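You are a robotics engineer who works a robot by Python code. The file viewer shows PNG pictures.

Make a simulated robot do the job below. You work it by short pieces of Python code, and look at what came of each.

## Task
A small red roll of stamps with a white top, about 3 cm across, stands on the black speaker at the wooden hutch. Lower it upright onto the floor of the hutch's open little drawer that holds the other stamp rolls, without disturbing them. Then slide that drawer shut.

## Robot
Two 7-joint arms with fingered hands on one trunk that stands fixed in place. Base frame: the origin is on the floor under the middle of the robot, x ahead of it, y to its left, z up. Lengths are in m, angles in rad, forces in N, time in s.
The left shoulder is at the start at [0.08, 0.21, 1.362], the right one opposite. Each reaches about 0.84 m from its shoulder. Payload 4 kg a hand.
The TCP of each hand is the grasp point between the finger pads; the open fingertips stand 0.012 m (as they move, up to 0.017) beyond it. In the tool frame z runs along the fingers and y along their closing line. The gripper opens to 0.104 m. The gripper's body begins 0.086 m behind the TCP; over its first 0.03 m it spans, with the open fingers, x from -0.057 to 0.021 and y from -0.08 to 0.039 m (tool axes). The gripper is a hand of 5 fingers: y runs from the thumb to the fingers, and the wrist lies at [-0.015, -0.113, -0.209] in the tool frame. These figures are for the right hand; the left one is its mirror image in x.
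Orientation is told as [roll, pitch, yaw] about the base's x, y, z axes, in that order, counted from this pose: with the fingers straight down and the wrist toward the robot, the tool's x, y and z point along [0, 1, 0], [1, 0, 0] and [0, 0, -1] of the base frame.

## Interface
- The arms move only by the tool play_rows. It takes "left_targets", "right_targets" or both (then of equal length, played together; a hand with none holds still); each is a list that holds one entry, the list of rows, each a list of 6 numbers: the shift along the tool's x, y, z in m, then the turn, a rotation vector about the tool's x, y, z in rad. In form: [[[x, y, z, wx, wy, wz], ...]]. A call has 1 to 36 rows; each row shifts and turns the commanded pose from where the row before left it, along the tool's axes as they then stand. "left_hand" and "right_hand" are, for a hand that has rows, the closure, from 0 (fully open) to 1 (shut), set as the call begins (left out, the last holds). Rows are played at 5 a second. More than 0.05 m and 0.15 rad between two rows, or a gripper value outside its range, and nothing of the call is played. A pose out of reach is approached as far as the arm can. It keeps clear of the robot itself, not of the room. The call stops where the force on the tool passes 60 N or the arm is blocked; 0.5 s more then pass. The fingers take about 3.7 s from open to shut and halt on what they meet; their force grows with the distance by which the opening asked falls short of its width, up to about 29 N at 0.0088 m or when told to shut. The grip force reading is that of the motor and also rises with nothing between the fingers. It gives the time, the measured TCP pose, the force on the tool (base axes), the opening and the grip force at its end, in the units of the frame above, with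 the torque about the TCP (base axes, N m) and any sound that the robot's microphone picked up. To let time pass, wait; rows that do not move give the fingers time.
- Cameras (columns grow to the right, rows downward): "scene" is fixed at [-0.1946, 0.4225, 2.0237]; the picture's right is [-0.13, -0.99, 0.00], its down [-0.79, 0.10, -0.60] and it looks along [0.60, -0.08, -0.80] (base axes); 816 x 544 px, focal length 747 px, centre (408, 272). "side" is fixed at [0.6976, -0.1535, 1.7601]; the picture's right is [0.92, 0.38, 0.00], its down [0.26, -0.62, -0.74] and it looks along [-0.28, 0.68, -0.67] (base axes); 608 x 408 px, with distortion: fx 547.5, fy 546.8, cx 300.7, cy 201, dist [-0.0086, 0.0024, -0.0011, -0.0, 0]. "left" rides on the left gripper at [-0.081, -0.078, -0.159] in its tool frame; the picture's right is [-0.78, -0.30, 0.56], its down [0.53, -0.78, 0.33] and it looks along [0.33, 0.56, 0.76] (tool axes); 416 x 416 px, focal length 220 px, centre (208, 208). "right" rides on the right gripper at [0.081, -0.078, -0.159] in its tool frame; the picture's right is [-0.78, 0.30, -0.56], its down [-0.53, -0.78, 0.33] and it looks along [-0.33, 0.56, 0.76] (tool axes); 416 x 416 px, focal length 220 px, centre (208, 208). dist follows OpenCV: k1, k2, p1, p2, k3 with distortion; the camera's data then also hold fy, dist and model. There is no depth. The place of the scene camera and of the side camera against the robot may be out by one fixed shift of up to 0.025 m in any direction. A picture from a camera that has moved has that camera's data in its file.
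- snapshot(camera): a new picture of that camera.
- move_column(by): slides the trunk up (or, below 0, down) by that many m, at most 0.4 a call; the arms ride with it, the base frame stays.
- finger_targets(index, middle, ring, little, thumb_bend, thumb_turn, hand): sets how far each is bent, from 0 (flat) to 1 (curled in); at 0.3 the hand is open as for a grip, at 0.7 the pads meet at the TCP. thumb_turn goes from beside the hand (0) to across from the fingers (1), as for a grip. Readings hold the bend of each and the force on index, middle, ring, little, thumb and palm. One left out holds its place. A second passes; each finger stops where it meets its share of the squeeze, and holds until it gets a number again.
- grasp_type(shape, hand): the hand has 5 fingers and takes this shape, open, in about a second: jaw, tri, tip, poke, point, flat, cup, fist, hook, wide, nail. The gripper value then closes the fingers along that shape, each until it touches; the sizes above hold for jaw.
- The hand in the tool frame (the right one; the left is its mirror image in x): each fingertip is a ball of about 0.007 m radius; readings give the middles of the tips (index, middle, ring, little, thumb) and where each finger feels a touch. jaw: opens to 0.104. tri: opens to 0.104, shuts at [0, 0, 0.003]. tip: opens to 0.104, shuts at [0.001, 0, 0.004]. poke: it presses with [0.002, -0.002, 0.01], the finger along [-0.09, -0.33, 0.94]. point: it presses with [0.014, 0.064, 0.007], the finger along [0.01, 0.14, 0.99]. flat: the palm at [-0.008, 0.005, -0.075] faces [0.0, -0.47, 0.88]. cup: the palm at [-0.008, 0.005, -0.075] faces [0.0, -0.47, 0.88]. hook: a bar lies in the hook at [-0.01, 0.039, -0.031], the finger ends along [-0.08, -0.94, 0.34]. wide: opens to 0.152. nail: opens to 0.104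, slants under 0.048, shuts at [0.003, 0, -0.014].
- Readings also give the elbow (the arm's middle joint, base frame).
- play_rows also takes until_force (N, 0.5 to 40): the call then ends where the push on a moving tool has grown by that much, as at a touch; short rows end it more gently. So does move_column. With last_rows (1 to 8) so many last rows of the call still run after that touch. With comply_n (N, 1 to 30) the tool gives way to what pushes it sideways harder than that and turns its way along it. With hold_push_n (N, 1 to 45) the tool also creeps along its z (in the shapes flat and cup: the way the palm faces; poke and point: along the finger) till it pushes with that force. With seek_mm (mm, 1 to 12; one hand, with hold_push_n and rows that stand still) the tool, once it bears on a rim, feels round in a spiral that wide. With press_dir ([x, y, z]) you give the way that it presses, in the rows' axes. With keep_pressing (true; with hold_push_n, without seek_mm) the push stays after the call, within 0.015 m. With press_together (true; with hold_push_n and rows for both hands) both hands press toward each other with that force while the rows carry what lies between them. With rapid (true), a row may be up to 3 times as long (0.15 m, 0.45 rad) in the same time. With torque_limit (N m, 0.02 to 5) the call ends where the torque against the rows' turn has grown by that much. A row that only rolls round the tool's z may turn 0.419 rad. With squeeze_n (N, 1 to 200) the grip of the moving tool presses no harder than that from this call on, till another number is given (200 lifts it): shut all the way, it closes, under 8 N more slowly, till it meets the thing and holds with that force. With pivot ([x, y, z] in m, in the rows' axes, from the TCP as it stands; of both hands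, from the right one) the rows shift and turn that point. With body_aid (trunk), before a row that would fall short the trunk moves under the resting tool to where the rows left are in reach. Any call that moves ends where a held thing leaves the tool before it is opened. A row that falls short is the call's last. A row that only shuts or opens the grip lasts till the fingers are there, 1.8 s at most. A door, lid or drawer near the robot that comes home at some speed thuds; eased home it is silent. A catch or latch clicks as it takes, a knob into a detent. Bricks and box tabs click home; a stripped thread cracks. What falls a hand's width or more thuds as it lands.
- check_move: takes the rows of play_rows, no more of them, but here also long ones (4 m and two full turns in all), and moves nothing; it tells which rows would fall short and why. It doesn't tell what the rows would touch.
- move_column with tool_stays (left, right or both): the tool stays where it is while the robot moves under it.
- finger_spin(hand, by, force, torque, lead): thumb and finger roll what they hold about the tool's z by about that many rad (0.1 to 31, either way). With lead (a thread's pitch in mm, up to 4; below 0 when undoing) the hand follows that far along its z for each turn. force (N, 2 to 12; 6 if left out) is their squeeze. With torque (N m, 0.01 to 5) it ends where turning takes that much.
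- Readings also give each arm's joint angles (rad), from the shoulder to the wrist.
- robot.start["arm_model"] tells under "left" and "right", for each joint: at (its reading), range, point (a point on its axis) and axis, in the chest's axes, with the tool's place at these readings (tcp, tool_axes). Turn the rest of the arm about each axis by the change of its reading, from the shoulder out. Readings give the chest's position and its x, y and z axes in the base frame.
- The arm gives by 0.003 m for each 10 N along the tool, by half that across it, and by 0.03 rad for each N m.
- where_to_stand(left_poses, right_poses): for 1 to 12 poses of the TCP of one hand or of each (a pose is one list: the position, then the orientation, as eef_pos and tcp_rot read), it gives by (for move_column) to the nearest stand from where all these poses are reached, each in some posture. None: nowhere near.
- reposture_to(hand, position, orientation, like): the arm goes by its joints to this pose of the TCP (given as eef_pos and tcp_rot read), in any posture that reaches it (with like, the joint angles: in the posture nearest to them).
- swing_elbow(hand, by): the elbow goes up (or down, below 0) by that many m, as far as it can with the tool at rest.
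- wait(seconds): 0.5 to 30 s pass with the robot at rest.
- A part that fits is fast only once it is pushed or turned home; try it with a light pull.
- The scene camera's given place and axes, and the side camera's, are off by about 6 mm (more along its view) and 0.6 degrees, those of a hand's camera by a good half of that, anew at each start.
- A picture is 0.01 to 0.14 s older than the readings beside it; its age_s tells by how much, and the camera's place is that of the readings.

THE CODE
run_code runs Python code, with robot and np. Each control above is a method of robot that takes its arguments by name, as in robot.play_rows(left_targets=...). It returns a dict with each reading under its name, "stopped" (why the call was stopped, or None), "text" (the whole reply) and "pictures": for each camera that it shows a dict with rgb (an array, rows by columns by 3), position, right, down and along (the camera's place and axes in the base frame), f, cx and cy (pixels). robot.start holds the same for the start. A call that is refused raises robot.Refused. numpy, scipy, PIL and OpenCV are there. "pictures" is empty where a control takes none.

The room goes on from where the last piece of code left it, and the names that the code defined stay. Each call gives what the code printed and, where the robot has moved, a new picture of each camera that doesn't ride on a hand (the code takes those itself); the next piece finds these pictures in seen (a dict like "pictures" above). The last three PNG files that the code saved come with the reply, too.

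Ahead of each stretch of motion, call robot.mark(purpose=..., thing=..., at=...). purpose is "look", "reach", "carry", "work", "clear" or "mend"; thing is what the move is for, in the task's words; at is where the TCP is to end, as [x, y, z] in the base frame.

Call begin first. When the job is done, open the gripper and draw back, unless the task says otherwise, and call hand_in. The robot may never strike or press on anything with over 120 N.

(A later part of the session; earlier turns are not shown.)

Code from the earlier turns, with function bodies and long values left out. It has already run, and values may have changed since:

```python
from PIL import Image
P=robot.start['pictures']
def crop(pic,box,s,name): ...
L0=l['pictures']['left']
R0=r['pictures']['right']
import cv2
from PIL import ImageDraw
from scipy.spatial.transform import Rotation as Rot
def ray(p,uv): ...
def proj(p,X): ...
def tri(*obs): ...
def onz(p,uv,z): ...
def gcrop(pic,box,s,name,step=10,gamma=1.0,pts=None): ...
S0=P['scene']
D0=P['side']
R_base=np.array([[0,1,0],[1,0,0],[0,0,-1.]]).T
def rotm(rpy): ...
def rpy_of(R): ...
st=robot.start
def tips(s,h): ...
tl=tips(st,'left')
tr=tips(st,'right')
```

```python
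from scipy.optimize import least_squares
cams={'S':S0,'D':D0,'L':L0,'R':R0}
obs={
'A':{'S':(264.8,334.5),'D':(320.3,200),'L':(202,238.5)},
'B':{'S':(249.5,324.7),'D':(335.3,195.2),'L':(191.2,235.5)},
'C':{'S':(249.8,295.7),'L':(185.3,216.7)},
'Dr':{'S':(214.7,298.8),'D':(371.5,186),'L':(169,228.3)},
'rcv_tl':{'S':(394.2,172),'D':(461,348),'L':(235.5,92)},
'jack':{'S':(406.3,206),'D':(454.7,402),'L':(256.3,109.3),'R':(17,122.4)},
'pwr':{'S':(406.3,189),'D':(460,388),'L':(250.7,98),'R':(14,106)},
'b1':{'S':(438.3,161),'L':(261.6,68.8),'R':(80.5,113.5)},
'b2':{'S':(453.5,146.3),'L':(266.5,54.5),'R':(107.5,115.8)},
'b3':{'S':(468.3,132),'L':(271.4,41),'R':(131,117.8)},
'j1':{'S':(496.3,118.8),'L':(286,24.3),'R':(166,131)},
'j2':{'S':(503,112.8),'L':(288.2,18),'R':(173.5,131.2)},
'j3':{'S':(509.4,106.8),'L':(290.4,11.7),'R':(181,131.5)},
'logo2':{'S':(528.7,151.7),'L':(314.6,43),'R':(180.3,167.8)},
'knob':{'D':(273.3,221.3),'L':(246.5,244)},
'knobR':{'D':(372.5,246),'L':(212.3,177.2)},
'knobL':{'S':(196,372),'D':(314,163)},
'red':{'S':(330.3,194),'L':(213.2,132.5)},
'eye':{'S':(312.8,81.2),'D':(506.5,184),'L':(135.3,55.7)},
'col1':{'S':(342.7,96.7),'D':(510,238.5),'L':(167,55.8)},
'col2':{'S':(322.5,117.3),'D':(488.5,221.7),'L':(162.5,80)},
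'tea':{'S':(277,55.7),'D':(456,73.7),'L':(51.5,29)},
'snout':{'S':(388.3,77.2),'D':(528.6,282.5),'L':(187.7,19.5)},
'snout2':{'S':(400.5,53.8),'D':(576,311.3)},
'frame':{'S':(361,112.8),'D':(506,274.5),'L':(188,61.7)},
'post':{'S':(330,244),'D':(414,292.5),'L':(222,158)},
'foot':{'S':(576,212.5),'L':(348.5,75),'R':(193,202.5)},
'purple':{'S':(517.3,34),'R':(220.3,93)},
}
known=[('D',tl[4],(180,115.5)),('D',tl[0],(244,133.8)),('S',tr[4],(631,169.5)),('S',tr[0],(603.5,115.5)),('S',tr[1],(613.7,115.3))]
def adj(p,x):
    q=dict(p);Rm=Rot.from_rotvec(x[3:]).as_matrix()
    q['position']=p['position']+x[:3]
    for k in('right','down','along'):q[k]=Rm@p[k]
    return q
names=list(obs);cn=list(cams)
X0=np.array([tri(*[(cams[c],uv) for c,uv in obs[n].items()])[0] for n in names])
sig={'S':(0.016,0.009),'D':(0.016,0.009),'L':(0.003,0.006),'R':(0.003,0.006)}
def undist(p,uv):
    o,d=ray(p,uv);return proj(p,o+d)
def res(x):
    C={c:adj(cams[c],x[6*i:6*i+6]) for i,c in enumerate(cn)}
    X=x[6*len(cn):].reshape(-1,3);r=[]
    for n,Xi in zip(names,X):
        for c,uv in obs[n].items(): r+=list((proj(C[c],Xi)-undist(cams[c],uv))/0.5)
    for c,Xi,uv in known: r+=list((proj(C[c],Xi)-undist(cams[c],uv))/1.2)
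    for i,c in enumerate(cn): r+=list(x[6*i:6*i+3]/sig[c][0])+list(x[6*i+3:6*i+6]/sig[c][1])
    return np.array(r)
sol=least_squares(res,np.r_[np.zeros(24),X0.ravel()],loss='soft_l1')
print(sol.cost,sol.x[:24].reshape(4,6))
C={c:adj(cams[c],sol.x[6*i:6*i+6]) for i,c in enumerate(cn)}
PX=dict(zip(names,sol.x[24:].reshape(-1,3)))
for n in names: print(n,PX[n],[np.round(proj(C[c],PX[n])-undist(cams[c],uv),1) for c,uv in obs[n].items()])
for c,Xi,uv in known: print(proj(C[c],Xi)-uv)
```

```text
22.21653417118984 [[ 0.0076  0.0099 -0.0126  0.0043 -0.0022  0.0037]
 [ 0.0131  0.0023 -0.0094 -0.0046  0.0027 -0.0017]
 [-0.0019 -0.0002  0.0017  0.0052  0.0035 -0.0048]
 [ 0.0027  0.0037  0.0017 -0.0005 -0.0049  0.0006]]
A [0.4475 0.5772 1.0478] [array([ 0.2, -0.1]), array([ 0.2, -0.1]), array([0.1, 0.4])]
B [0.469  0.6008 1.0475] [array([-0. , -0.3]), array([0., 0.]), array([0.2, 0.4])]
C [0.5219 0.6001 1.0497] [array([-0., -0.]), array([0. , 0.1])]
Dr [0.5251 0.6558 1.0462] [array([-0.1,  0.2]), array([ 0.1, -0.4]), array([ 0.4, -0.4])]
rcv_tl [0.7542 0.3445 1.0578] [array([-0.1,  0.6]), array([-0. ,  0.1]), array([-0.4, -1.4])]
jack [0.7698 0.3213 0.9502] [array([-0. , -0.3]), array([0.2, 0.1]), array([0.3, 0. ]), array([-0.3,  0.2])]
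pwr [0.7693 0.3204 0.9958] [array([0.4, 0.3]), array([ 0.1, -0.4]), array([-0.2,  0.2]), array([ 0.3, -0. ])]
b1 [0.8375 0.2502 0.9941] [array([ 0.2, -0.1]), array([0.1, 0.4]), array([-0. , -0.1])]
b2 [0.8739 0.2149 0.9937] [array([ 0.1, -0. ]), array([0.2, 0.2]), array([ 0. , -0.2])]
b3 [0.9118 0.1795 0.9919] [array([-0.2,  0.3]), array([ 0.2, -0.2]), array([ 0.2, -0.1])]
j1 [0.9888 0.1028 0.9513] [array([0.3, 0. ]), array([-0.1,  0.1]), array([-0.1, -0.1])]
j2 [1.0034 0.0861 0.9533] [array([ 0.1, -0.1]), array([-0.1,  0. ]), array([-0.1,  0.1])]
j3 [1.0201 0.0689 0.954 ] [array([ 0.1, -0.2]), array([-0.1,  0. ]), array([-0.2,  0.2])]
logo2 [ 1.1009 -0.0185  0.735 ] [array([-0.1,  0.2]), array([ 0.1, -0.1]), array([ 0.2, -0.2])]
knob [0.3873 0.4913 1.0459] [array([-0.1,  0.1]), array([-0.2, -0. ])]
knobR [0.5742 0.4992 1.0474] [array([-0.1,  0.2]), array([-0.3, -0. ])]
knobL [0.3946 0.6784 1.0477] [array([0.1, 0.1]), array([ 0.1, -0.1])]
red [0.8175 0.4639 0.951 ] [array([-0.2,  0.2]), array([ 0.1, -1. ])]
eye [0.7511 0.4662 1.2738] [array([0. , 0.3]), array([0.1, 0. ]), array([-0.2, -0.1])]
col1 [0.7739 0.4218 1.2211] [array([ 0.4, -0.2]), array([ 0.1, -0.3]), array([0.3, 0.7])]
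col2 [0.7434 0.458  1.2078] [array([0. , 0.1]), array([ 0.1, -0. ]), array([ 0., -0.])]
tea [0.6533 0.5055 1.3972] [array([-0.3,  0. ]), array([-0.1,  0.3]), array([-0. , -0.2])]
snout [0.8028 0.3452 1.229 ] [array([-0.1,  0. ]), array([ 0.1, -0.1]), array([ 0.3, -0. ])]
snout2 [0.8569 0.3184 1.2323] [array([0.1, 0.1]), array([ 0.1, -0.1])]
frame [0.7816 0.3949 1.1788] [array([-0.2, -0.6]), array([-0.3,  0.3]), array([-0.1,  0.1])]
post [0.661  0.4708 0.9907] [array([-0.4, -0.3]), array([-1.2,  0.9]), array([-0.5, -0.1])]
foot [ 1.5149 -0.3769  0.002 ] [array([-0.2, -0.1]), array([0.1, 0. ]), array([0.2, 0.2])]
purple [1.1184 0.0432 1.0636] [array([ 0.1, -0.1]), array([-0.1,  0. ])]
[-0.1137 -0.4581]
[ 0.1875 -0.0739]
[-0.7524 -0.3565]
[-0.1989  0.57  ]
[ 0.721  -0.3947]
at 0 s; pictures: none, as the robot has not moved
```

```python
s2=np.sqrt(.5)
H=np.array([[s2,-s2,0],[s2,s2,0],[0,0,1]])  # base->hutch (u right, v in, z)
h=lambda X:np.array(X)@H.T
b=lambda U:np.array(U)@H
for n in names: print(n,h(PX[n]))
gcrop(D0,(262,140,432,300),7,'a.png',gamma=0.7)
gcrop(L0,(155,115,285,280),8,'b.png',gamma=0.7)
gcrop(S0,(310,175,350,220),20,'c.png',gamma=0.7,step=5)
```

```text
A [-0.0917  0.7245  1.0478]
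B [-0.0932  0.7564  1.0475]
C [-0.0552  0.7934  1.0497]
Dr [-0.0924  0.835   1.0462]
rcv_tl [0.2897 0.7769 1.0578]
jack [0.3171 0.7715 0.9502]
pwr [0.3174 0.7705 0.9958]
b1 [0.4153 0.7691 0.9941]
b2 [0.466  0.7699 0.9937]
b3 [0.5179 0.7717 0.9919]
j1 [0.6265 0.7718 0.9513]
j2 [0.6486 0.7704 0.9533]
j3 [0.6726 0.77   0.954 ]
logo2 [0.7915 0.7654 0.735 ]
knob [-0.0736  0.6212  1.0459]
knobR [0.053  0.759  1.0474]
knobL [-0.2007  0.7587  1.0477]
red [0.25   0.9061 0.951 ]
eye [0.2014 0.8607 1.2738]
col1 [0.2489 0.8455 1.2211]
col2 [0.2017 0.8495 1.2078]
tea [0.1045 0.8194 1.3972]
snout [0.3236 0.8118 1.229 ]
snout2 [0.3807 0.8311 1.2323]
frame [0.2735 0.832  1.1788]
post [0.1345 0.8003 0.9907]
foot [1.3377 0.8047 0.002 ]
purple [0.7603 0.8213 1.0636]
at 0 s; pictures: a.png, b.png, c.png
```

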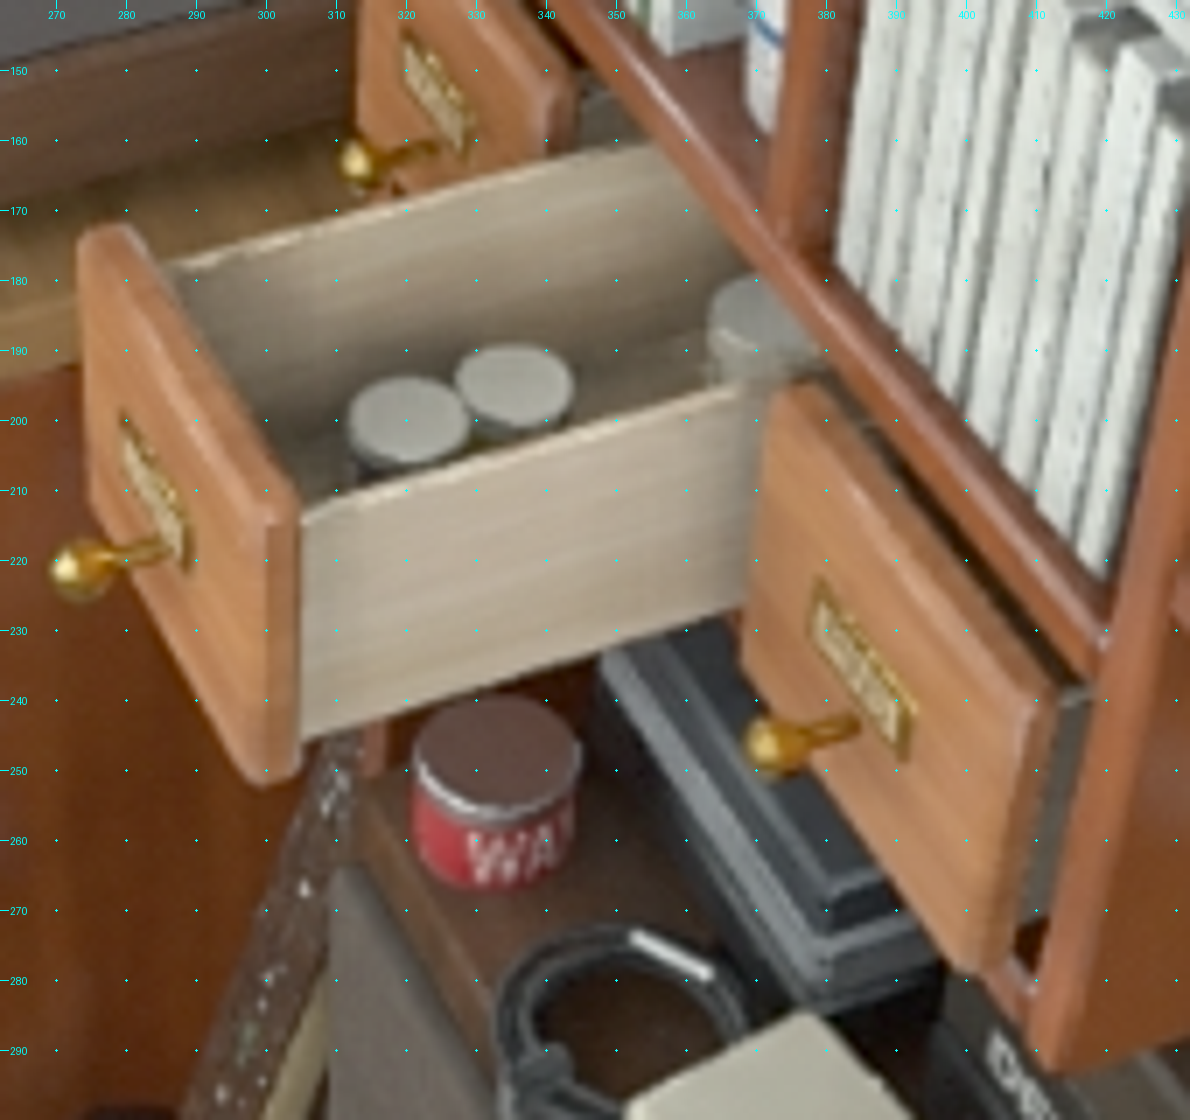

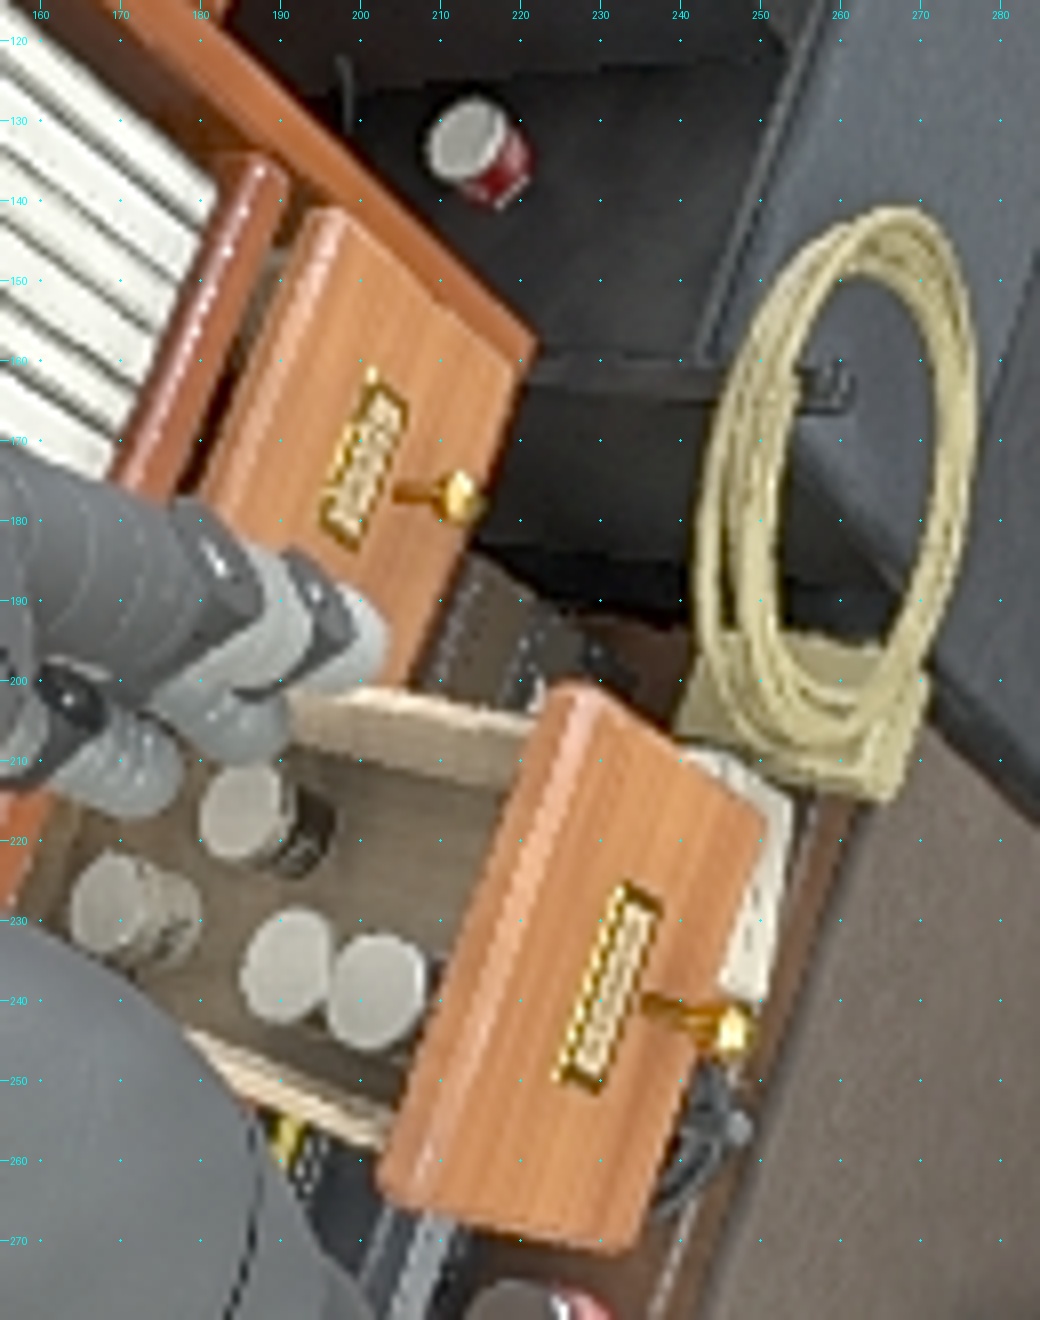

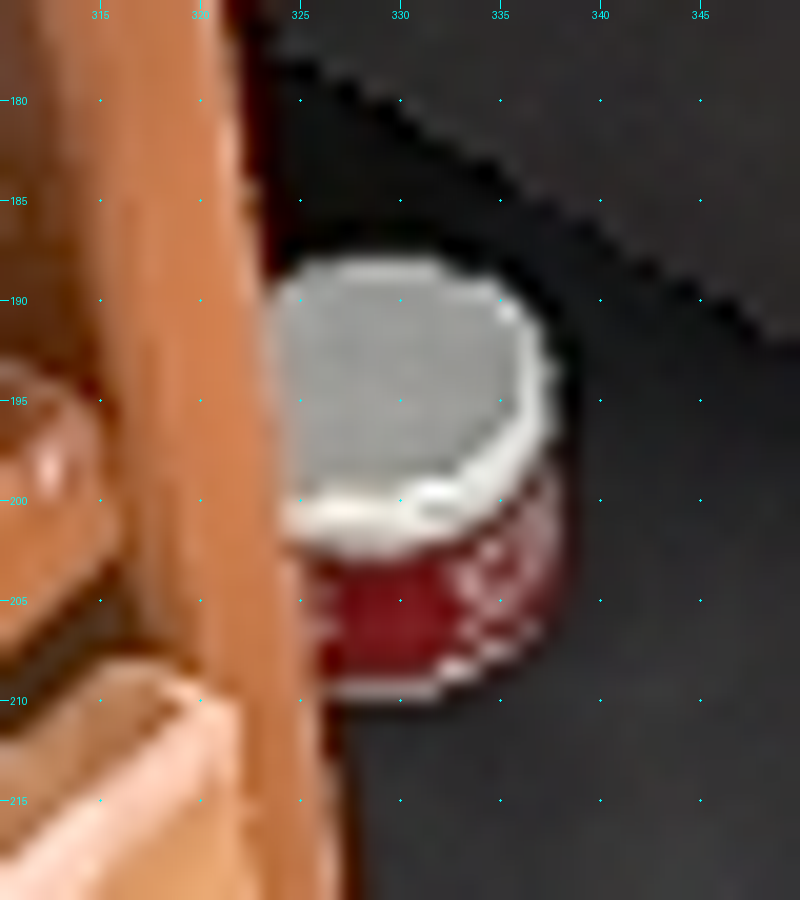

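```python
S,D,L,Rr=C['S'],C['D'],C['L'],C['R']
def T(**k):
    X,e=tri(*[(C[c],uv) for c,uv in k.items()]);return h(X),e
def onp(p,uv,ax,val):
    o,d=ray(p,uv);o=h(o);d=h(d);return o+d*(val-o[ax])/d[ax]
print('red top',T(S=(328.7,194.2),L=(213.3,132.6)))
print('spk corner',T(S=(351,258.5),D=(410,336.5),L=(242,159.5)))
print('rcv bottom',T(S=(394.5,218.5),D=(446,388),L=(253,121.5)))
print('hook end',T(S=(375,278),D=(369,335),L=(259.5,163.5)))
print('shelf corner top',T(S=(321.5,169.5),D=(430,222),L=(178,114)), 'bottom',T(S=(322.5,174.5),L=(183,117.5)))
print('front TL',T(S=(275,358),D=(273.5,174),L=(205.5,265)))
print('front TR',T(D=(300,214),L=(229.5,201.5)))
print('front BR',T(D=(298,252),L=(250.8,217.5)))
print('front BL',T(S=(287,392),D=(275,210),L=(234,271)))
print('front TR back',onp(D,(305,211),2,1.088),onp(L,(224,200),2,1.088),onp(L,(202,263),2,1.088),onp(S,(272,354),2,1.088))
for z in (1.07,1.075,1.08):
    print(z,'left wall top',onp(D,(300,174.5),2,z),onp(L,(195,252.5),2,z),onp(S,(240,326.5),2,z))
    print(z,'right wall top',onp(D,(320,208.8),2,z),onp(L,(212,203),2,z),onp(S,(262,265),2,z))
for z in (1.015,1.02,1.025):
    print(z,'floor right',onp(L,(205,211.5),2,z),onp(S,(245,279.5),2,z),'floor left',onp(D,(355,189),2,z))
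print('cable',T(S=(388,254),D=(385,318),L=(266,141)))
for v in (0.70,0.72,0.74):
    print(v,[onp(L,q,1,v) for q in [(267,141),(277,160),(242,185),(252,148),(259,211)]])
    print(v,[onp(D,q,1,v) for q in [(364,304),(350,325),(385,320),(410,385),(400,408)]])
    print(v,[onp(S,q,1,v) for q in [(388,254),(403,268),(370,258)]])
```

```text
red top (array([0.255 , 0.9161, 0.9396]), array([0.0007, 0.0007]))
spk corner (array([0.1706, 0.7855, 0.9195]), array([0.003 , 0.0017, 0.0014]))
rcv bottom (array([0.2866, 0.7779, 0.9371]), array([0.0013, 0.0004, 0.001 ]))
hook end (array([0.151 , 0.712 , 0.9397]), array([0.0028, 0.0017, 0.0018]))
shelf corner top (array([0.1388, 0.8006, 1.1704]), array([0.0005, 0.0014, 0.0016])) bottom (array([0.1417, 0.8029, 1.1553]), array([0.0004, 0.0004]))
front TL (array([-0.1327,  0.6492,  1.1079]), array([0.0022, 0.0035, 0.0013]))
front TR (array([-0.0136,  0.6492,  1.1061]), array([0.0012, 0.0012]))
front BR (array([-0.0148,  0.6467,  1.0121]), array([0.0007, 0.0007]))
front BL (array([-0.132 ,  0.6456,  1.0145]), array([0.0006, 0.0004, 0.0009]))
front TR back [-0.0356  0.6686  1.088 ] [-0.0078  0.6738  1.088 ] [-0.1344  0.6738  1.088 ] [-0.1238  0.6702  1.088 ]
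1.07 left wall top [-0.1523  0.7073  1.07  ] [-0.1228  0.7124  1.07  ] [-0.1126  0.7514  1.07  ]
1.07 right wall top [-0.0479  0.7034  1.07  ] [-0.0141  0.7141  1.07  ] [-0.0089  0.8077  1.07  ]
1.075 left wall top [-0.1467  0.705   1.075 ] [-0.1224  0.7084  1.075 ] [-0.1143  0.7483  1.075 ]
1.075 right wall top [-0.0431  0.7011  1.075 ] [-0.0153  0.7101  1.075 ] [-0.0111  0.8044  1.075 ]
1.08 left wall top [-0.1412  0.7027  1.08  ] [-0.1221  0.7044  1.08  ] [-0.116   0.7452  1.08  ]
1.08 right wall top [-0.0383  0.6989  1.08  ] [-0.0165  0.706   1.08  ] [-0.0134  0.801   1.08  ]
1.015 floor right [-0.0256  0.7704  1.015 ] [-0.0229  0.8456  1.015 ] floor left [-0.1274  0.8182  1.015 ]
1.02 floor right [-0.0265  0.7662  1.02  ] [-0.025   0.8423  1.02  ] floor left [-0.1224  0.8154  1.02  ]
1.025 floor right [-0.0274  0.7621  1.025 ] [-0.0271  0.8389  1.025 ] floor left [-0.1174  0.8125  1.025 ]
cable (array([0.1765, 0.7006, 1.0025]), array([0.0039, 0.0229, 0.0212]))
0.7 [array([0.2048, 0.7   , 0.9587]), array([0.1978, 0.7   , 0.8705]), array([0.0585, 0.7   , 1.0043]), array([0.1504, 0.7   , 1.0148]), array([0.0347, 0.7   , 0.8807])]
0.7 [array([0.1398, 0.7   , 1.0186]), array([0.102 , 0.7   , 0.9094]), array([0.2029, 0.7   , 1.0561]), array([0.289 , 0.7   , 1.0053]), array([0.2802, 0.7   , 0.9187])]
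0.7 [array([0.1745, 0.7   , 0.9987]), array([0.2153, 0.7   , 0.9167]), array([0.1282, 0.7   , 1.034 ])]
0.72 [array([0.2269, 0.72  , 0.9246]), array([0.2194, 0.72  , 0.83  ]), array([0.0699, 0.72  , 0.9735]), array([0.1686, 0.72  , 0.9848]), array([0.0444, 0.72  , 0.8409])]
0.72 [array([0.109 , 0.72  , 0.9705]), array([0.0687, 0.72  , 0.8541]), array([0.1762, 0.72  , 1.0104]), array([0.268 , 0.72  , 0.9564]), array([0.2586, 0.72  , 0.864 ])]
0.72 [array([0.1978, 0.72  , 0.9602]), array([0.2401, 0.72  , 0.8751]), array([0.1497, 0.72  , 0.9969])]
0.74 [array([0.2491, 0.74  , 0.8905]), array([0.241 , 0.74  , 0.7895]), array([0.0814, 0.74  , 0.9427]), array([0.1867, 0.74  , 0.9547]), array([0.0541, 0.74  , 0.8011])]
0.74 [array([0.0781, 0.74  , 0.9224]), array([0.0353, 0.74  , 0.7988]), array([0.1495, 0.74  , 0.9648]), array([0.2469, 0.74  , 0.9074]), array([0.2369, 0.74  , 0.8093])]
0.74 [array([0.2211, 0.74  , 0.9217]), array([0.2649, 0.74  , 0.8336]), array([0.1712, 0.74  , 0.9598])]
at 0 s; pictures: none, as the robot has not moved
```

```python
def circ(c,r,n=40):
    a=np.linspace(0,2*np.pi,n);return np.array(c)+np.c_[r*np.cos(a),r*np.sin(a),0*a]
def boxl(lo,hi):
    out=[]
    for ax in range(3):
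        o=[i for i in range(3) if i!=ax]
        for i in (lo,hi):
            for j in (lo,hi):
                p=np.zeros((2,3));p[:,o[0]]=i[o[0]];p[:,o[1]]=j[o[1]];p[0,ax]=lo[ax];p[1,ax]=hi[ax];out.append(p)
    return out
def over(pic,box,s,lines,gamma=0.7,col='lime'):
    a=(255*(pic['rgb']/255.)**gamma).astype(np.uint8)
    im=Image.fromarray(a).crop(box);im=im.resize((int(im.width*s),int(im.height*s)),Image.BICUBIC)
    d=ImageDraw.Draw(im)
    for l in lines:
        X=b(l)
        if ((X-pic['position'])@pic['along']).min()<0.01: continue
        q=(proj(pic,X)-box[:2])*s
        d.line([tuple(x) for x in q],fill=col)
    return im
def hcat(ims,name):
    W=sum(i.width for i in ims);Hh=max(i.height for i in ims);o=Image.new('RGB',(W,Hh));x=0
    for i in ims:o.paste(i,(x,0));x+=i.width
    o.save(name)
for z in (0.94,0.945,0.95,0.955):
    c=(onp(S,(328.7,194.2),2,z)+onp(L,(213.3,132.6),2,z))/2
    q=proj(D,b(circ(c,0.015,200)));print(z,c,q[q[:,1].argmin()],onp(S,(328.7,194.2),2,z)-onp(L,(213.3,132.6),2,z))
red=(onp(S,(328.7,194.2),2,.951)+onp(L,(213.3,132.6),2,.951))/2
lines=[circ(red,0.0155),circ(red-[0,0,.027],0.0155)]
hcat([over(S,(315,180,345,215),16,lines),over(L,(200,118,230,148),16,lines),over(D,(480,320,510,350),16,lines)],'a.png')
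dl=boxl((-0.133,0.647,1.012),(-0.014,0.659,1.107))+boxl((-0.122,0.659,1.02),(-0.025,0.86,1.098))
for n in ('A','B','C','Dr'):
    c=h(PX[n]);c[2]=1.0475;dl+=[circ(c,.0155),circ(c-[0,0,.027],.0155)]
hcat([over(D,(262,140,392,260),6,dl),over(L,(155,185,265,280),7,dl)],'b.png')
over(S,(190,240,310,400),7,dl).save('c.png')
```

```text
0.94 [0.2547 0.9157 0.94  ] [501.9897 335.5482] [0.0016 0.0003 0.    ]
0.945 [0.2513 0.9114 0.945 ] [499.4112 333.1324] [ 0.002   0.0019 -0.    ]
0.95 [0.2479 0.9072 0.95  ] [496.8206 330.7053] [0.0023 0.0034 0.    ]
0.955 [0.2444 0.9029 0.955 ] [494.2178 328.2666] [0.0027 0.005  0.    ]
at 0 s; pictures: a.png, b.png, c.png
```

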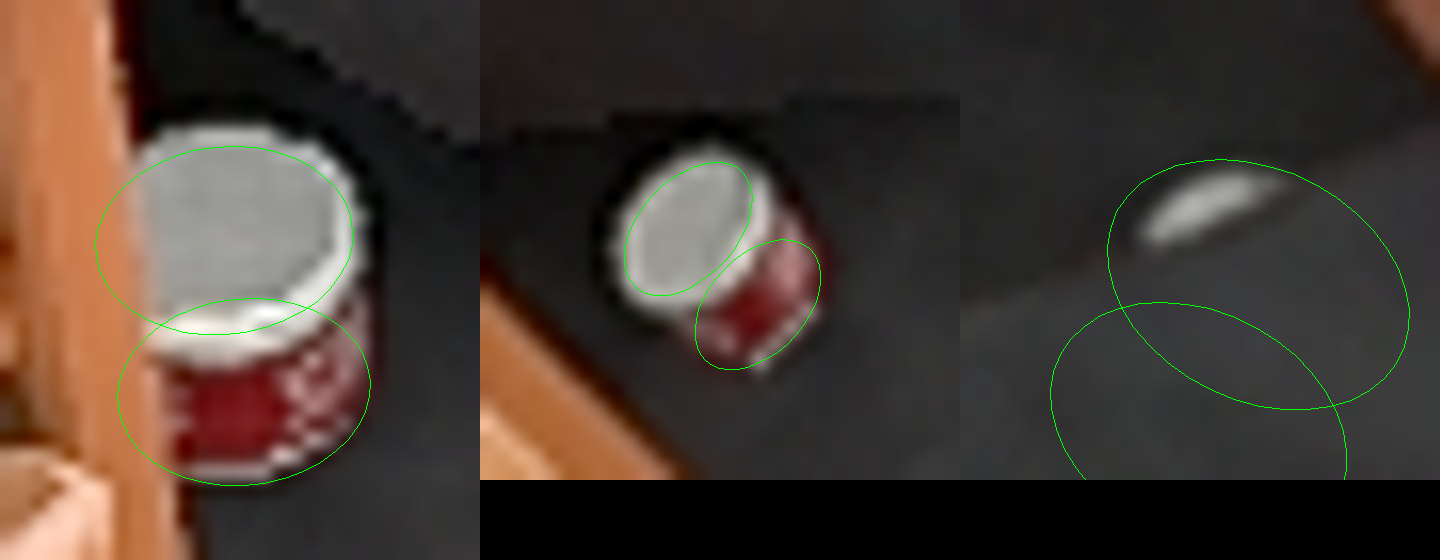

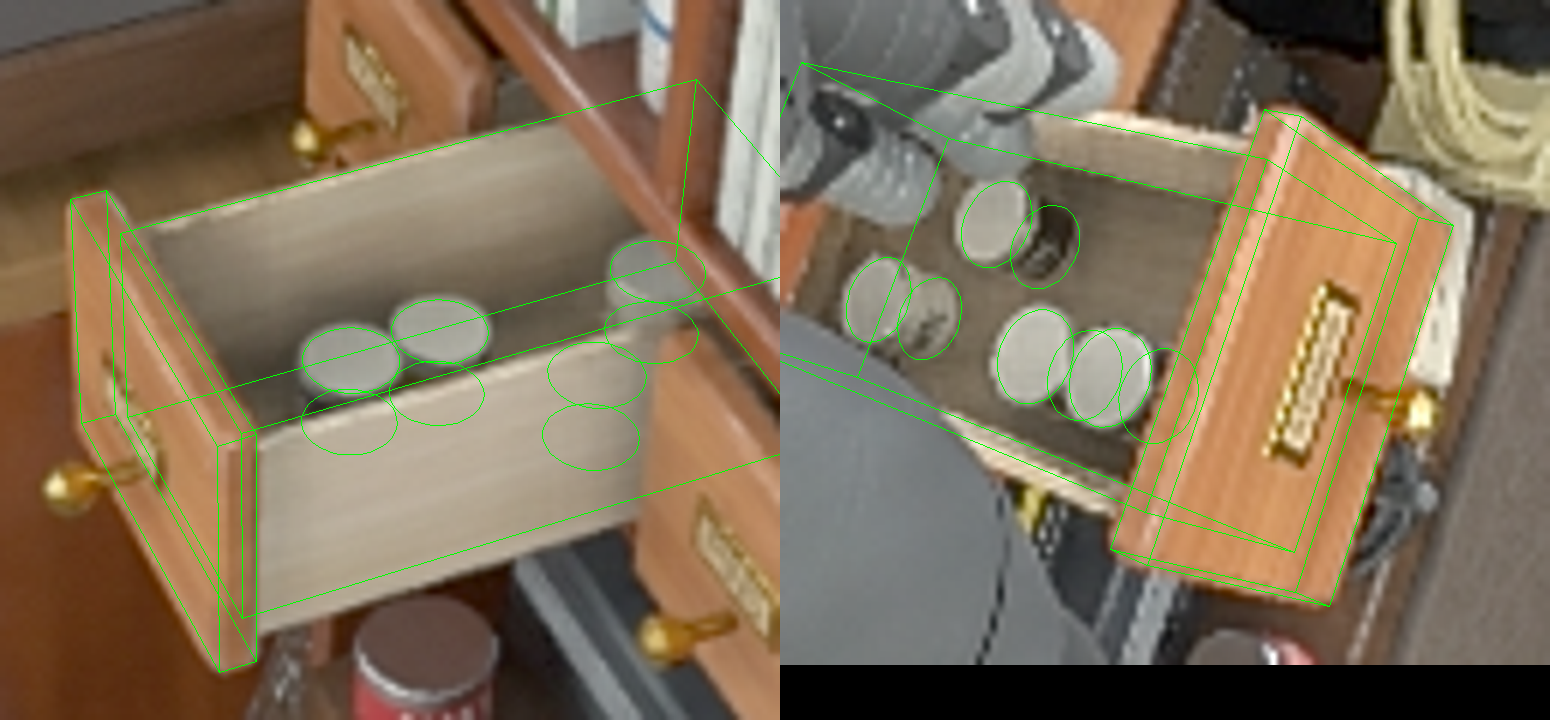

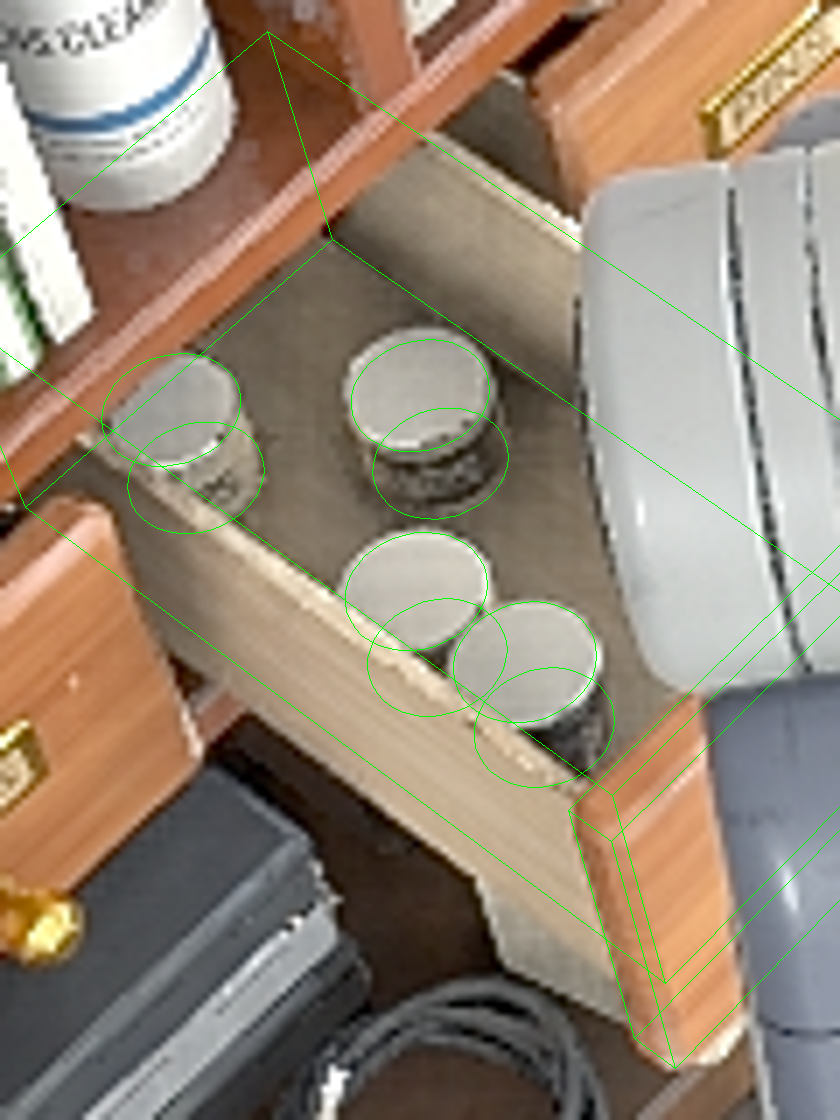

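```python
def rect(pic,origin,e1,e2,r1,r2,name=None,res=0.0003,gamma=0.7,step=0.02,marks=()):
    a=np.arange(r1[0],r1[1],res);c=np.arange(r2[0],r2[1],res)
    A,Cc=np.meshgrid(a,c);X=origin+A[...,None]*e1+Cc[...,None]*e2
    q=proj(pic,X.reshape(-1,3)).reshape(*A.shape,2).astype(np.float32)-0.5
    im=cv2.remap((255*(pic['rgb']/255.)**gamma).astype(np.uint8),q[...,0],q[...,1],cv2.INTER_CUBIC)
    im=Image.fromarray(im);d=ImageDraw.Draw(im)
    for x in np.arange(np.ceil(r1[0]/step)*step,r1[1],step):
        Xp=(x-r1[0])/res;d.text((Xp-12,0),'%.2f'%x,fill='cyan')
        for y in np.arange(np.ceil(r2[0]/step)*step,r2[1],step):
            Y=(y-r2[0])/res;d.line([(Xp-3,Y),(Xp+3,Y)],fill='cyan');d.line([(Xp,Y-3),(Xp,Y+3)],fill='cyan');d.text((0,Y-5),'%.2f'%y,fill='cyan')
    for m in marks:
        Xp=(m[0]-r1[0])/res;Y=(m[1]-r2[0])/res;rr=m[2]/res;d.ellipse([Xp-rr,Y-rr,Xp+rr,Y+rr],outline='lime')
    if name: im.save(name)
    return im
RL=rotm(st['left_tcp_rot']);pL=np.array(st['left_eef_pos'])
rect(D,pL,RL[:,1],RL[:,2],(-0.18,0.1),(-0.26,0.04),'a.png')
rect(L0,pL,RL[:,1],RL[:,2],(-0.12,0.1),(-0.18,0.04),'b.png')
sh=np.array([0.0796,0.2107]);rb=b(red);print(red,rb,np.linalg.norm(rb[:2]-sh),np.degrees(np.arctan2(*(rb[:2]-sh)[::-1])))
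def ori(yaw,pitch,lean=0):
    # pitch>0: wrist back and low; lean>0: little-finger side down
    return Rot.from_euler('xyz',np.radians([-lean,-pitch,yaw])).as_matrix()@R_base
for g in ([0.002,0,0.008],[0.002,0.016,0.006]):
  for th in (10,12,14,16,18,20,22,24,26,30):
    R=ori(23,th);p=rb-[0,0,0.011]-R@np.array(g)
    w=p+R@[0.015,-0.113,-0.209]
    o=robot.where_to_stand(left_poses=[list(p)+list(rpy_of(R))])
    print(g,th,round(np.linalg.norm(w[:2]-sh),4),w[2].round(3),o['text'][:150])
```

```text
[0.2472 0.9063 0.951 ] [0.8157 0.4661 0.951 ] 0.779121553752809 19.135175783576273
[0.002, 0, 0.008] 10 0.6296 1.134 by: None
[0.002, 0, 0.008] 12 0.623 1.129 by: None
[0.002, 0, 0.008] 14 0.6165 1.123 by: None
[0.002, 0, 0.008] 16 0.6102 1.117 by: None
[0.002, 0, 0.008] 18 0.6041 1.111 by: None
[0.002, 0, 0.008] 20 0.5983 1.105 by: None
[0.002, 0, 0.008] 22 0.5926 1.099 by: None
[0.002, 0, 0.008] 24 0.5872 1.092 by: None
[0.002, 0, 0.008] 26 0.582 1.086 by: None
[0.002, 0, 0.008] 30 0.5724 1.071 by: None
[0.002, 0.016, 0.006] 10 0.6142 1.129 by: None
[0.002, 0.016, 0.006] 12 0.6078 1.123 by: None
[0.002, 0.016, 0.006] 14 0.6015 1.117 by: None
[0.002, 0.016, 0.006] 16 0.5954 1.111 by: None
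[0.002, 0.016, 0.006] 18 0.5896 1.105 by: None
[0.002, 0.016, 0.006] 20 0.5839 1.098 by: None
[0.002, 0.016, 0.006] 22 0.5786 1.091 by: None
[0.002, 0.016, 0.006] 24 0.5734 1.084 by: None
[0.002, 0.016, 0.006] 26 0.5685 1.077 by: -0.3
[0.002, 0.016, 0.006] 30 0.5595 1.062 by: -0.3
at 0 s; pictures: scene, side, a.png, b.png
```

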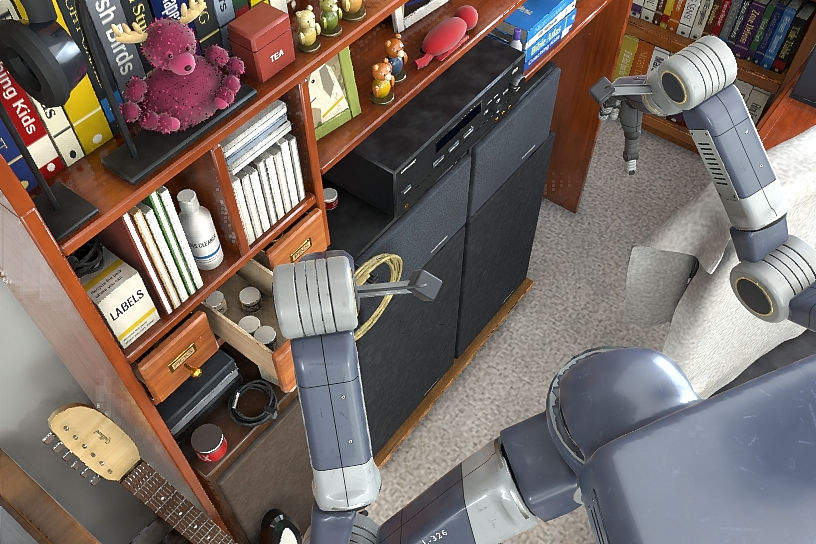

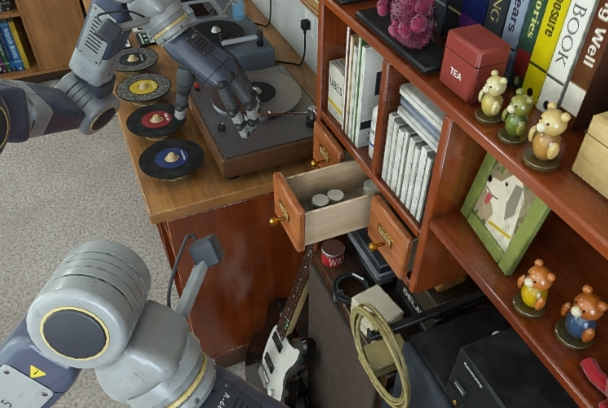

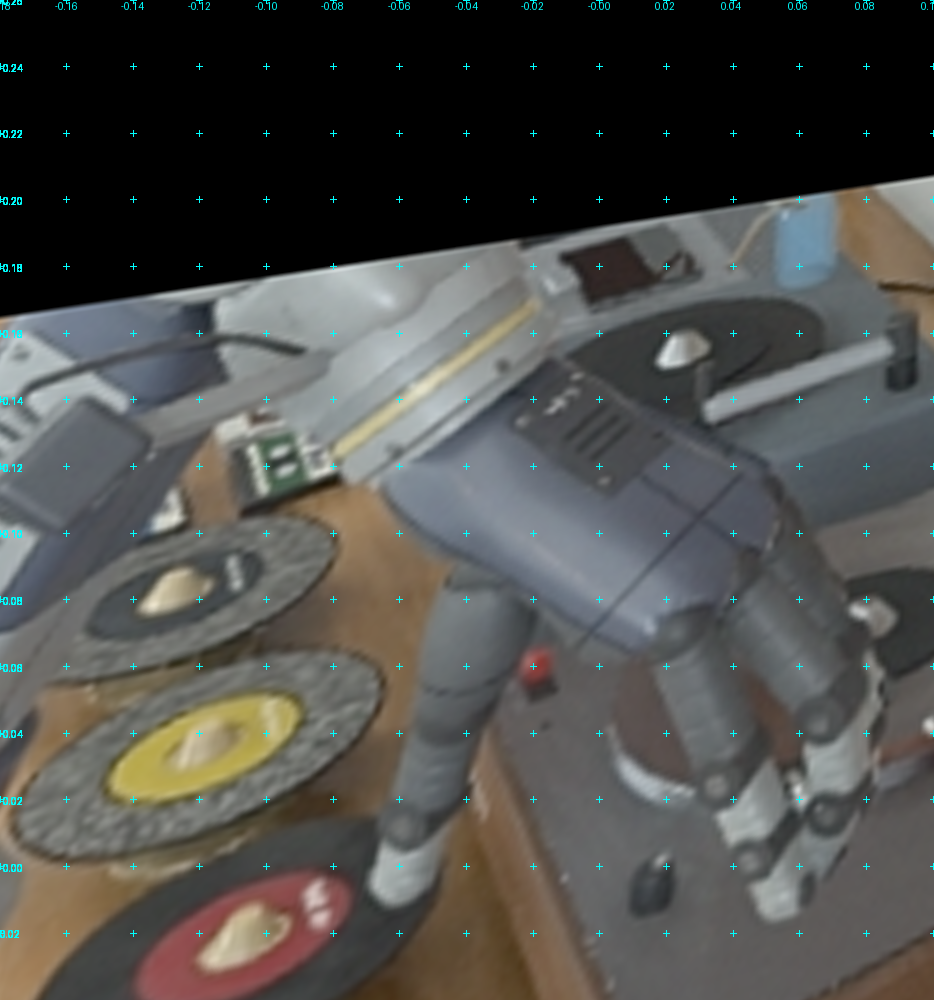

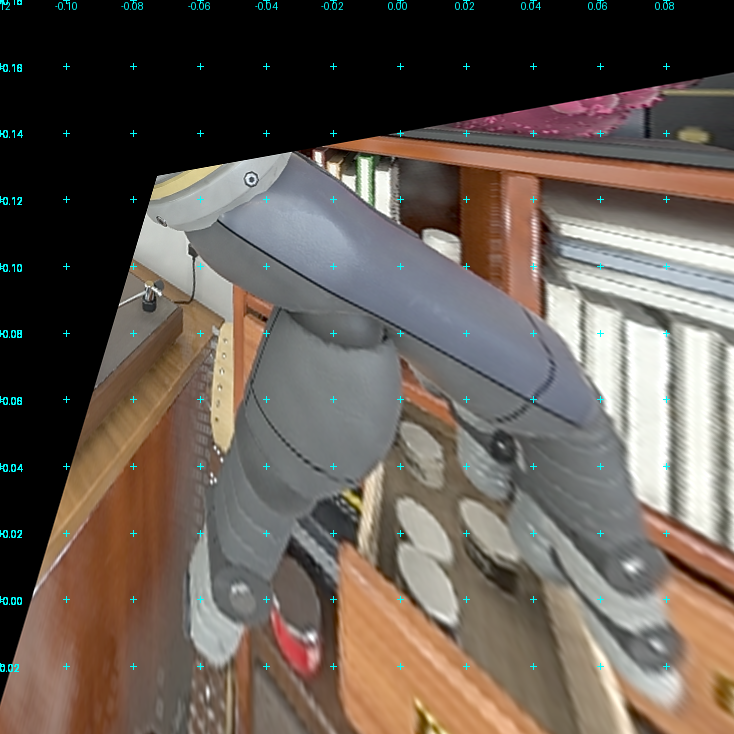

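```python
def rows_from(poses):
    out=[]
    for (p0,R0_),(p1,R1) in zip(poses[:-1],poses[1:]):
        out.append([float(x) for x in np.r_[R0_.T@(p1-p0),Rot.from_matrix(R0_.T@R1).as_rotvec()]])
    return out
WR=np.array([0.015,-0.113,-0.209])
g=[0.002,0.0,0.008]
for th in (16,20,22,24,26,28,30,34):
    R=ori(23,th);p=rb-[0,0,0.011]-R@np.array(g)
    w=p+R@WR;p2=p+[0,0,1.363-w[2]]
    o=robot.check_move(left_targets=[rows_from([(pL,RL),(p2,R)])])
    print(th,round(np.linalg.norm(w[:2]-sh),4),o['text'])
```

```text
16 0.6102 left hand would fall short: row 1 (row 1: joint 1, 2 at its end (1 is at the shoulder); short by 0.323 m and 0.297 rad; no clear posture reaches the last pose from here; it does with the tool turned by [0.209, -0.489, 0.0] rad about the base axes; with body_aid the robot looks for a place from which the rows are in reach)
left fingertips at the last pose, as now bent (base frame): [[0.868, 0.479, 1.207], [0.862, 0.495, 1.207], [0.855, 0.511, 1.211], [0.842, 0.522, 1.228], [0.761, 0.441, 1.176]]
20 0.5983 left hand would fall short: row 1 (row 1: joint 1, 2 at its end (1 is at the shoulder); short by 0.313 m and 0.332 rad; another posture of the arm reaches the last pose; with body_aid the robot looks for a place from which the rows are in reach)
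left fingertips at the last pose, as now bent (base frame): [[0.866, 0.479, 1.223], [0.861, 0.495, 1.223], [0.854, 0.51, 1.227], [0.839, 0.52, 1.244], [0.762, 0.441, 1.184]]
22 0.5926 left hand would fall short: row 1 (row 1: joint 1, 2 at its end (1 is at the shoulder); short by 0.312 m and 0.332 rad; another posture of the arm reaches the last pose; with body_aid the robot looks for a place from which the rows are in reach)
left fingertips at the last pose, as now bent (base frame): [[0.865, 0.478, 1.231], [0.86, 0.494, 1.231], [0.853, 0.51, 1.235], [0.838, 0.52, 1.251], [0.763, 0.441, 1.188]]
24 0.5872 left hand would fall short: row 1 (row 1: joint 1, 2 at its end (1 is at the shoulder); short by 0.309 m and 0.349 rad; another posture of the arm reaches the last pose; with body_aid the robot looks for a place from which the rows are in reach)
left fingertips at the last pose, as now bent (base frame): [[0.864, 0.478, 1.24], [0.859, 0.494, 1.239], [0.852, 0.509, 1.243], [0.836, 0.519, 1.26], [0.763, 0.442, 1.193]]
26 0.582 left hand would fall short: row 1 (row 1: joint 1, 2 at its end (1 is at the shoulder); short by 0.305 m and 0.367 rad; another posture of the arm reaches the last pose; with body_aid the robot looks for a place from which the rows are in reach)
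left fingertips at the last pose, as now bent (base frame): [[0.864, 0.478, 1.248], [0.858, 0.494, 1.248], [0.851, 0.509, 1.252], [0.835, 0.518, 1.268], [0.764, 0.442, 1.198]]
28 0.5771 left hand would fall short: row 1 (row 1: joint 1, 2 at its end (1 is at the shoulder); short by 0.299 m and 0.367 rad; another posture of the arm reaches the last pose; with body_aid the robot looks for a place from which the rows are in reach)
left fingertips at the last pose, as now bent (base frame): [[0.863, 0.477, 1.257], [0.857, 0.493, 1.257], [0.85, 0.509, 1.261], [0.833, 0.518, 1.276], [0.765, 0.442, 1.203]]
30 0.5724 left hand would fall short: row 1 (row 1: joint 1, 2 at its end (1 is at the shoulder); short by 0.298 m and 0.401 rad; another posture of the arm reaches the last pose; with body_aid the robot looks for a place from which the rows are in reach)
left fingertips at the last pose, as now bent (base frame): [[0.861, 0.477, 1.266], [0.856, 0.493, 1.265], [0.848, 0.508, 1.269], [0.831, 0.517, 1.284], [0.765, 0.443, 1.208]]
34 0.5637 left hand would fall short: row 1 (row 1: joint 1, 2 at its end (1 is at the shoulder); short by 0.292 m and 0.401 rad; another posture of the arm reaches the last pose; with body_aid the robot looks for a place from which the rows are in reach)
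left fingertips at the last pose, as now bent (base frame): [[0.859, 0.476, 1.284], [0.854, 0.492, 1.283], [0.846, 0.507, 1.287], [0.828, 0.516, 1.301], [0.767, 0.443, 1.219]]
at 0 s; pictures: scene, side
```

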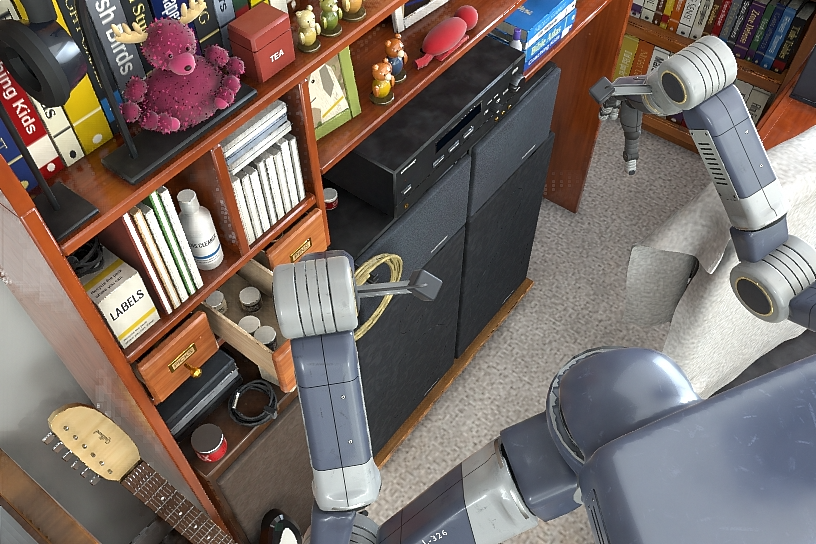

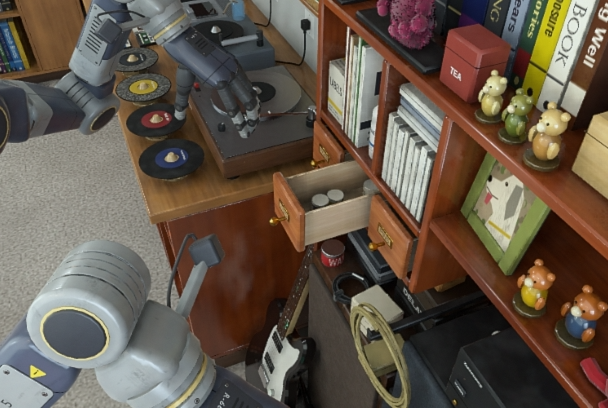

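```python
AM=robot.start['arm_model']['left']
q0=np.array(AM['at']);lim=np.array(AM['range']);PT=np.array(AM['point']);AX=np.array(AM['axis']);AX/=np.linalg.norm(AX,axis=1)[:,None]
CA=np.array(st['chest axes']).T;CP=np.array(st['chest position'])
def fk(q,dz=0):
    Rm=np.eye(3);t=np.zeros(3);pts=[]
    for i in range(7):
        pts.append(Rm@PT[i]+t)
        Ri=Rot.from_rotvec(AX[i]*(q[i]-q0[i])).as_matrix()
        t=t+Rm@(PT[i]-Ri@PT[i]);Rm=Rm@Ri
    f=lambda x:np.array(x)@CA.T+CP+[0,0,dz]
    return f(Rm@AM['tcp']+t),CA@Rm@np.array(AM['tool_axes']).T,f(pts)
print(fk(q0)[0],pL,fk(q0)[2])
# reach limit, tried on the mirrored right arm (nothing moves)
RR=rotm(st['right_tcp_rot']);pR=np.array(st['right_eef_pos'])
for d in (0.58,0.59,0.594,0.597,0.6,0.603,0.606,0.61):
    R=ori(-23,16);w=np.array([0.0796,-0.2093,1.363])+d*np.array([np.cos(.334),-np.sin(.334),0])
    p=w-R@(WR*[-1,1,1])
    o=robot.check_move(right_targets=[rows_from([(pR,RR),(p-[0.05,0,0],R),(p,R)])]);print(d,o['text'].split('\n')[0])
for q in [(690,265),(632,247),(640,322),(760,160)]:
    print([ (z,proj(Rr,onz(S,q,z)).round(0)) for z in (0.4,0.5,0.6,0.7,0.8,0.9)])
gcrop(R0,(60,240,416,416),4,'a.png')
gcrop(S0,(600,110,816,410),4,'b.png')
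```

```text
[0.3078 0.4515 1.2714] [0.3108 0.4522 1.2693] [[0.0797 0.2107 1.4328]
 [0.0796 0.2107 1.3628]
 [0.0683 0.2924 1.3269]
 [0.031  0.4752 1.2281]
 [0.0821 0.4589 1.3102]
 [0.1942 0.4664 1.4806]
 [0.2363 0.4665 1.4247]]
0.58 every row is in reach
0.59 every row is in reach
0.594 every row is in reach
0.597 every row is in reach
0.6 every row is in reach
0.603 every row is in reach
0.606 right hand would fall short: row 2 (row 2: joint 4 at its end (1 is at the shoulder); short by 0.004 m and 0.0 rad; no clear posture reaches the last pose from here; it does with the tool turned by [-0.209, -0.489, 0.0] rad about the base axes; with body_aid the robot looks for a place from which the rows are in reach)
0.61 right hand would fall short: row 2 (row 2: joint 4 at its end (1 is at the shoulder); short by 0.009 m and 0.0 rad; no clear posture reaches the last pose from here; it does with the tool turned by [-0.209, -0.489, 0.0] rad about the base axes; with body_aid the robot looks for a place from which the rows are in reach)
[(0.4, array([211., 266.])), (0.5, array([209., 272.])), (0.6, array([207., 279.])), (0.7, array([205., 289.])), (0.8, array([202., 302.])), (0.9, array([196., 323.]))]
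[(0.4, array([195., 241.])), (0.5, array([193., 245.])), (0.6, array([190., 250.])), (0.7, array([186., 258.])), (0.8, array([181., 268.])), (0.9, array([172., 283.]))]
[(0.4, array([169., 280.])), (0.5, array([165., 287.])), (0.6, array([159., 297.])), (0.7, array([151., 310.])), (0.8, array([139., 330.])), (0.9, array([120., 362.]))]
[(0.4, array([265., 240.])), (0.5, array([267., 243.])), (0.6, array([269., 247.])), (0.7, array([271., 253.])), (0.8, array([274., 260.])), (0.9, array([278., 270.]))]
at 0 s; pictures: scene, side, a.png, b.png
```

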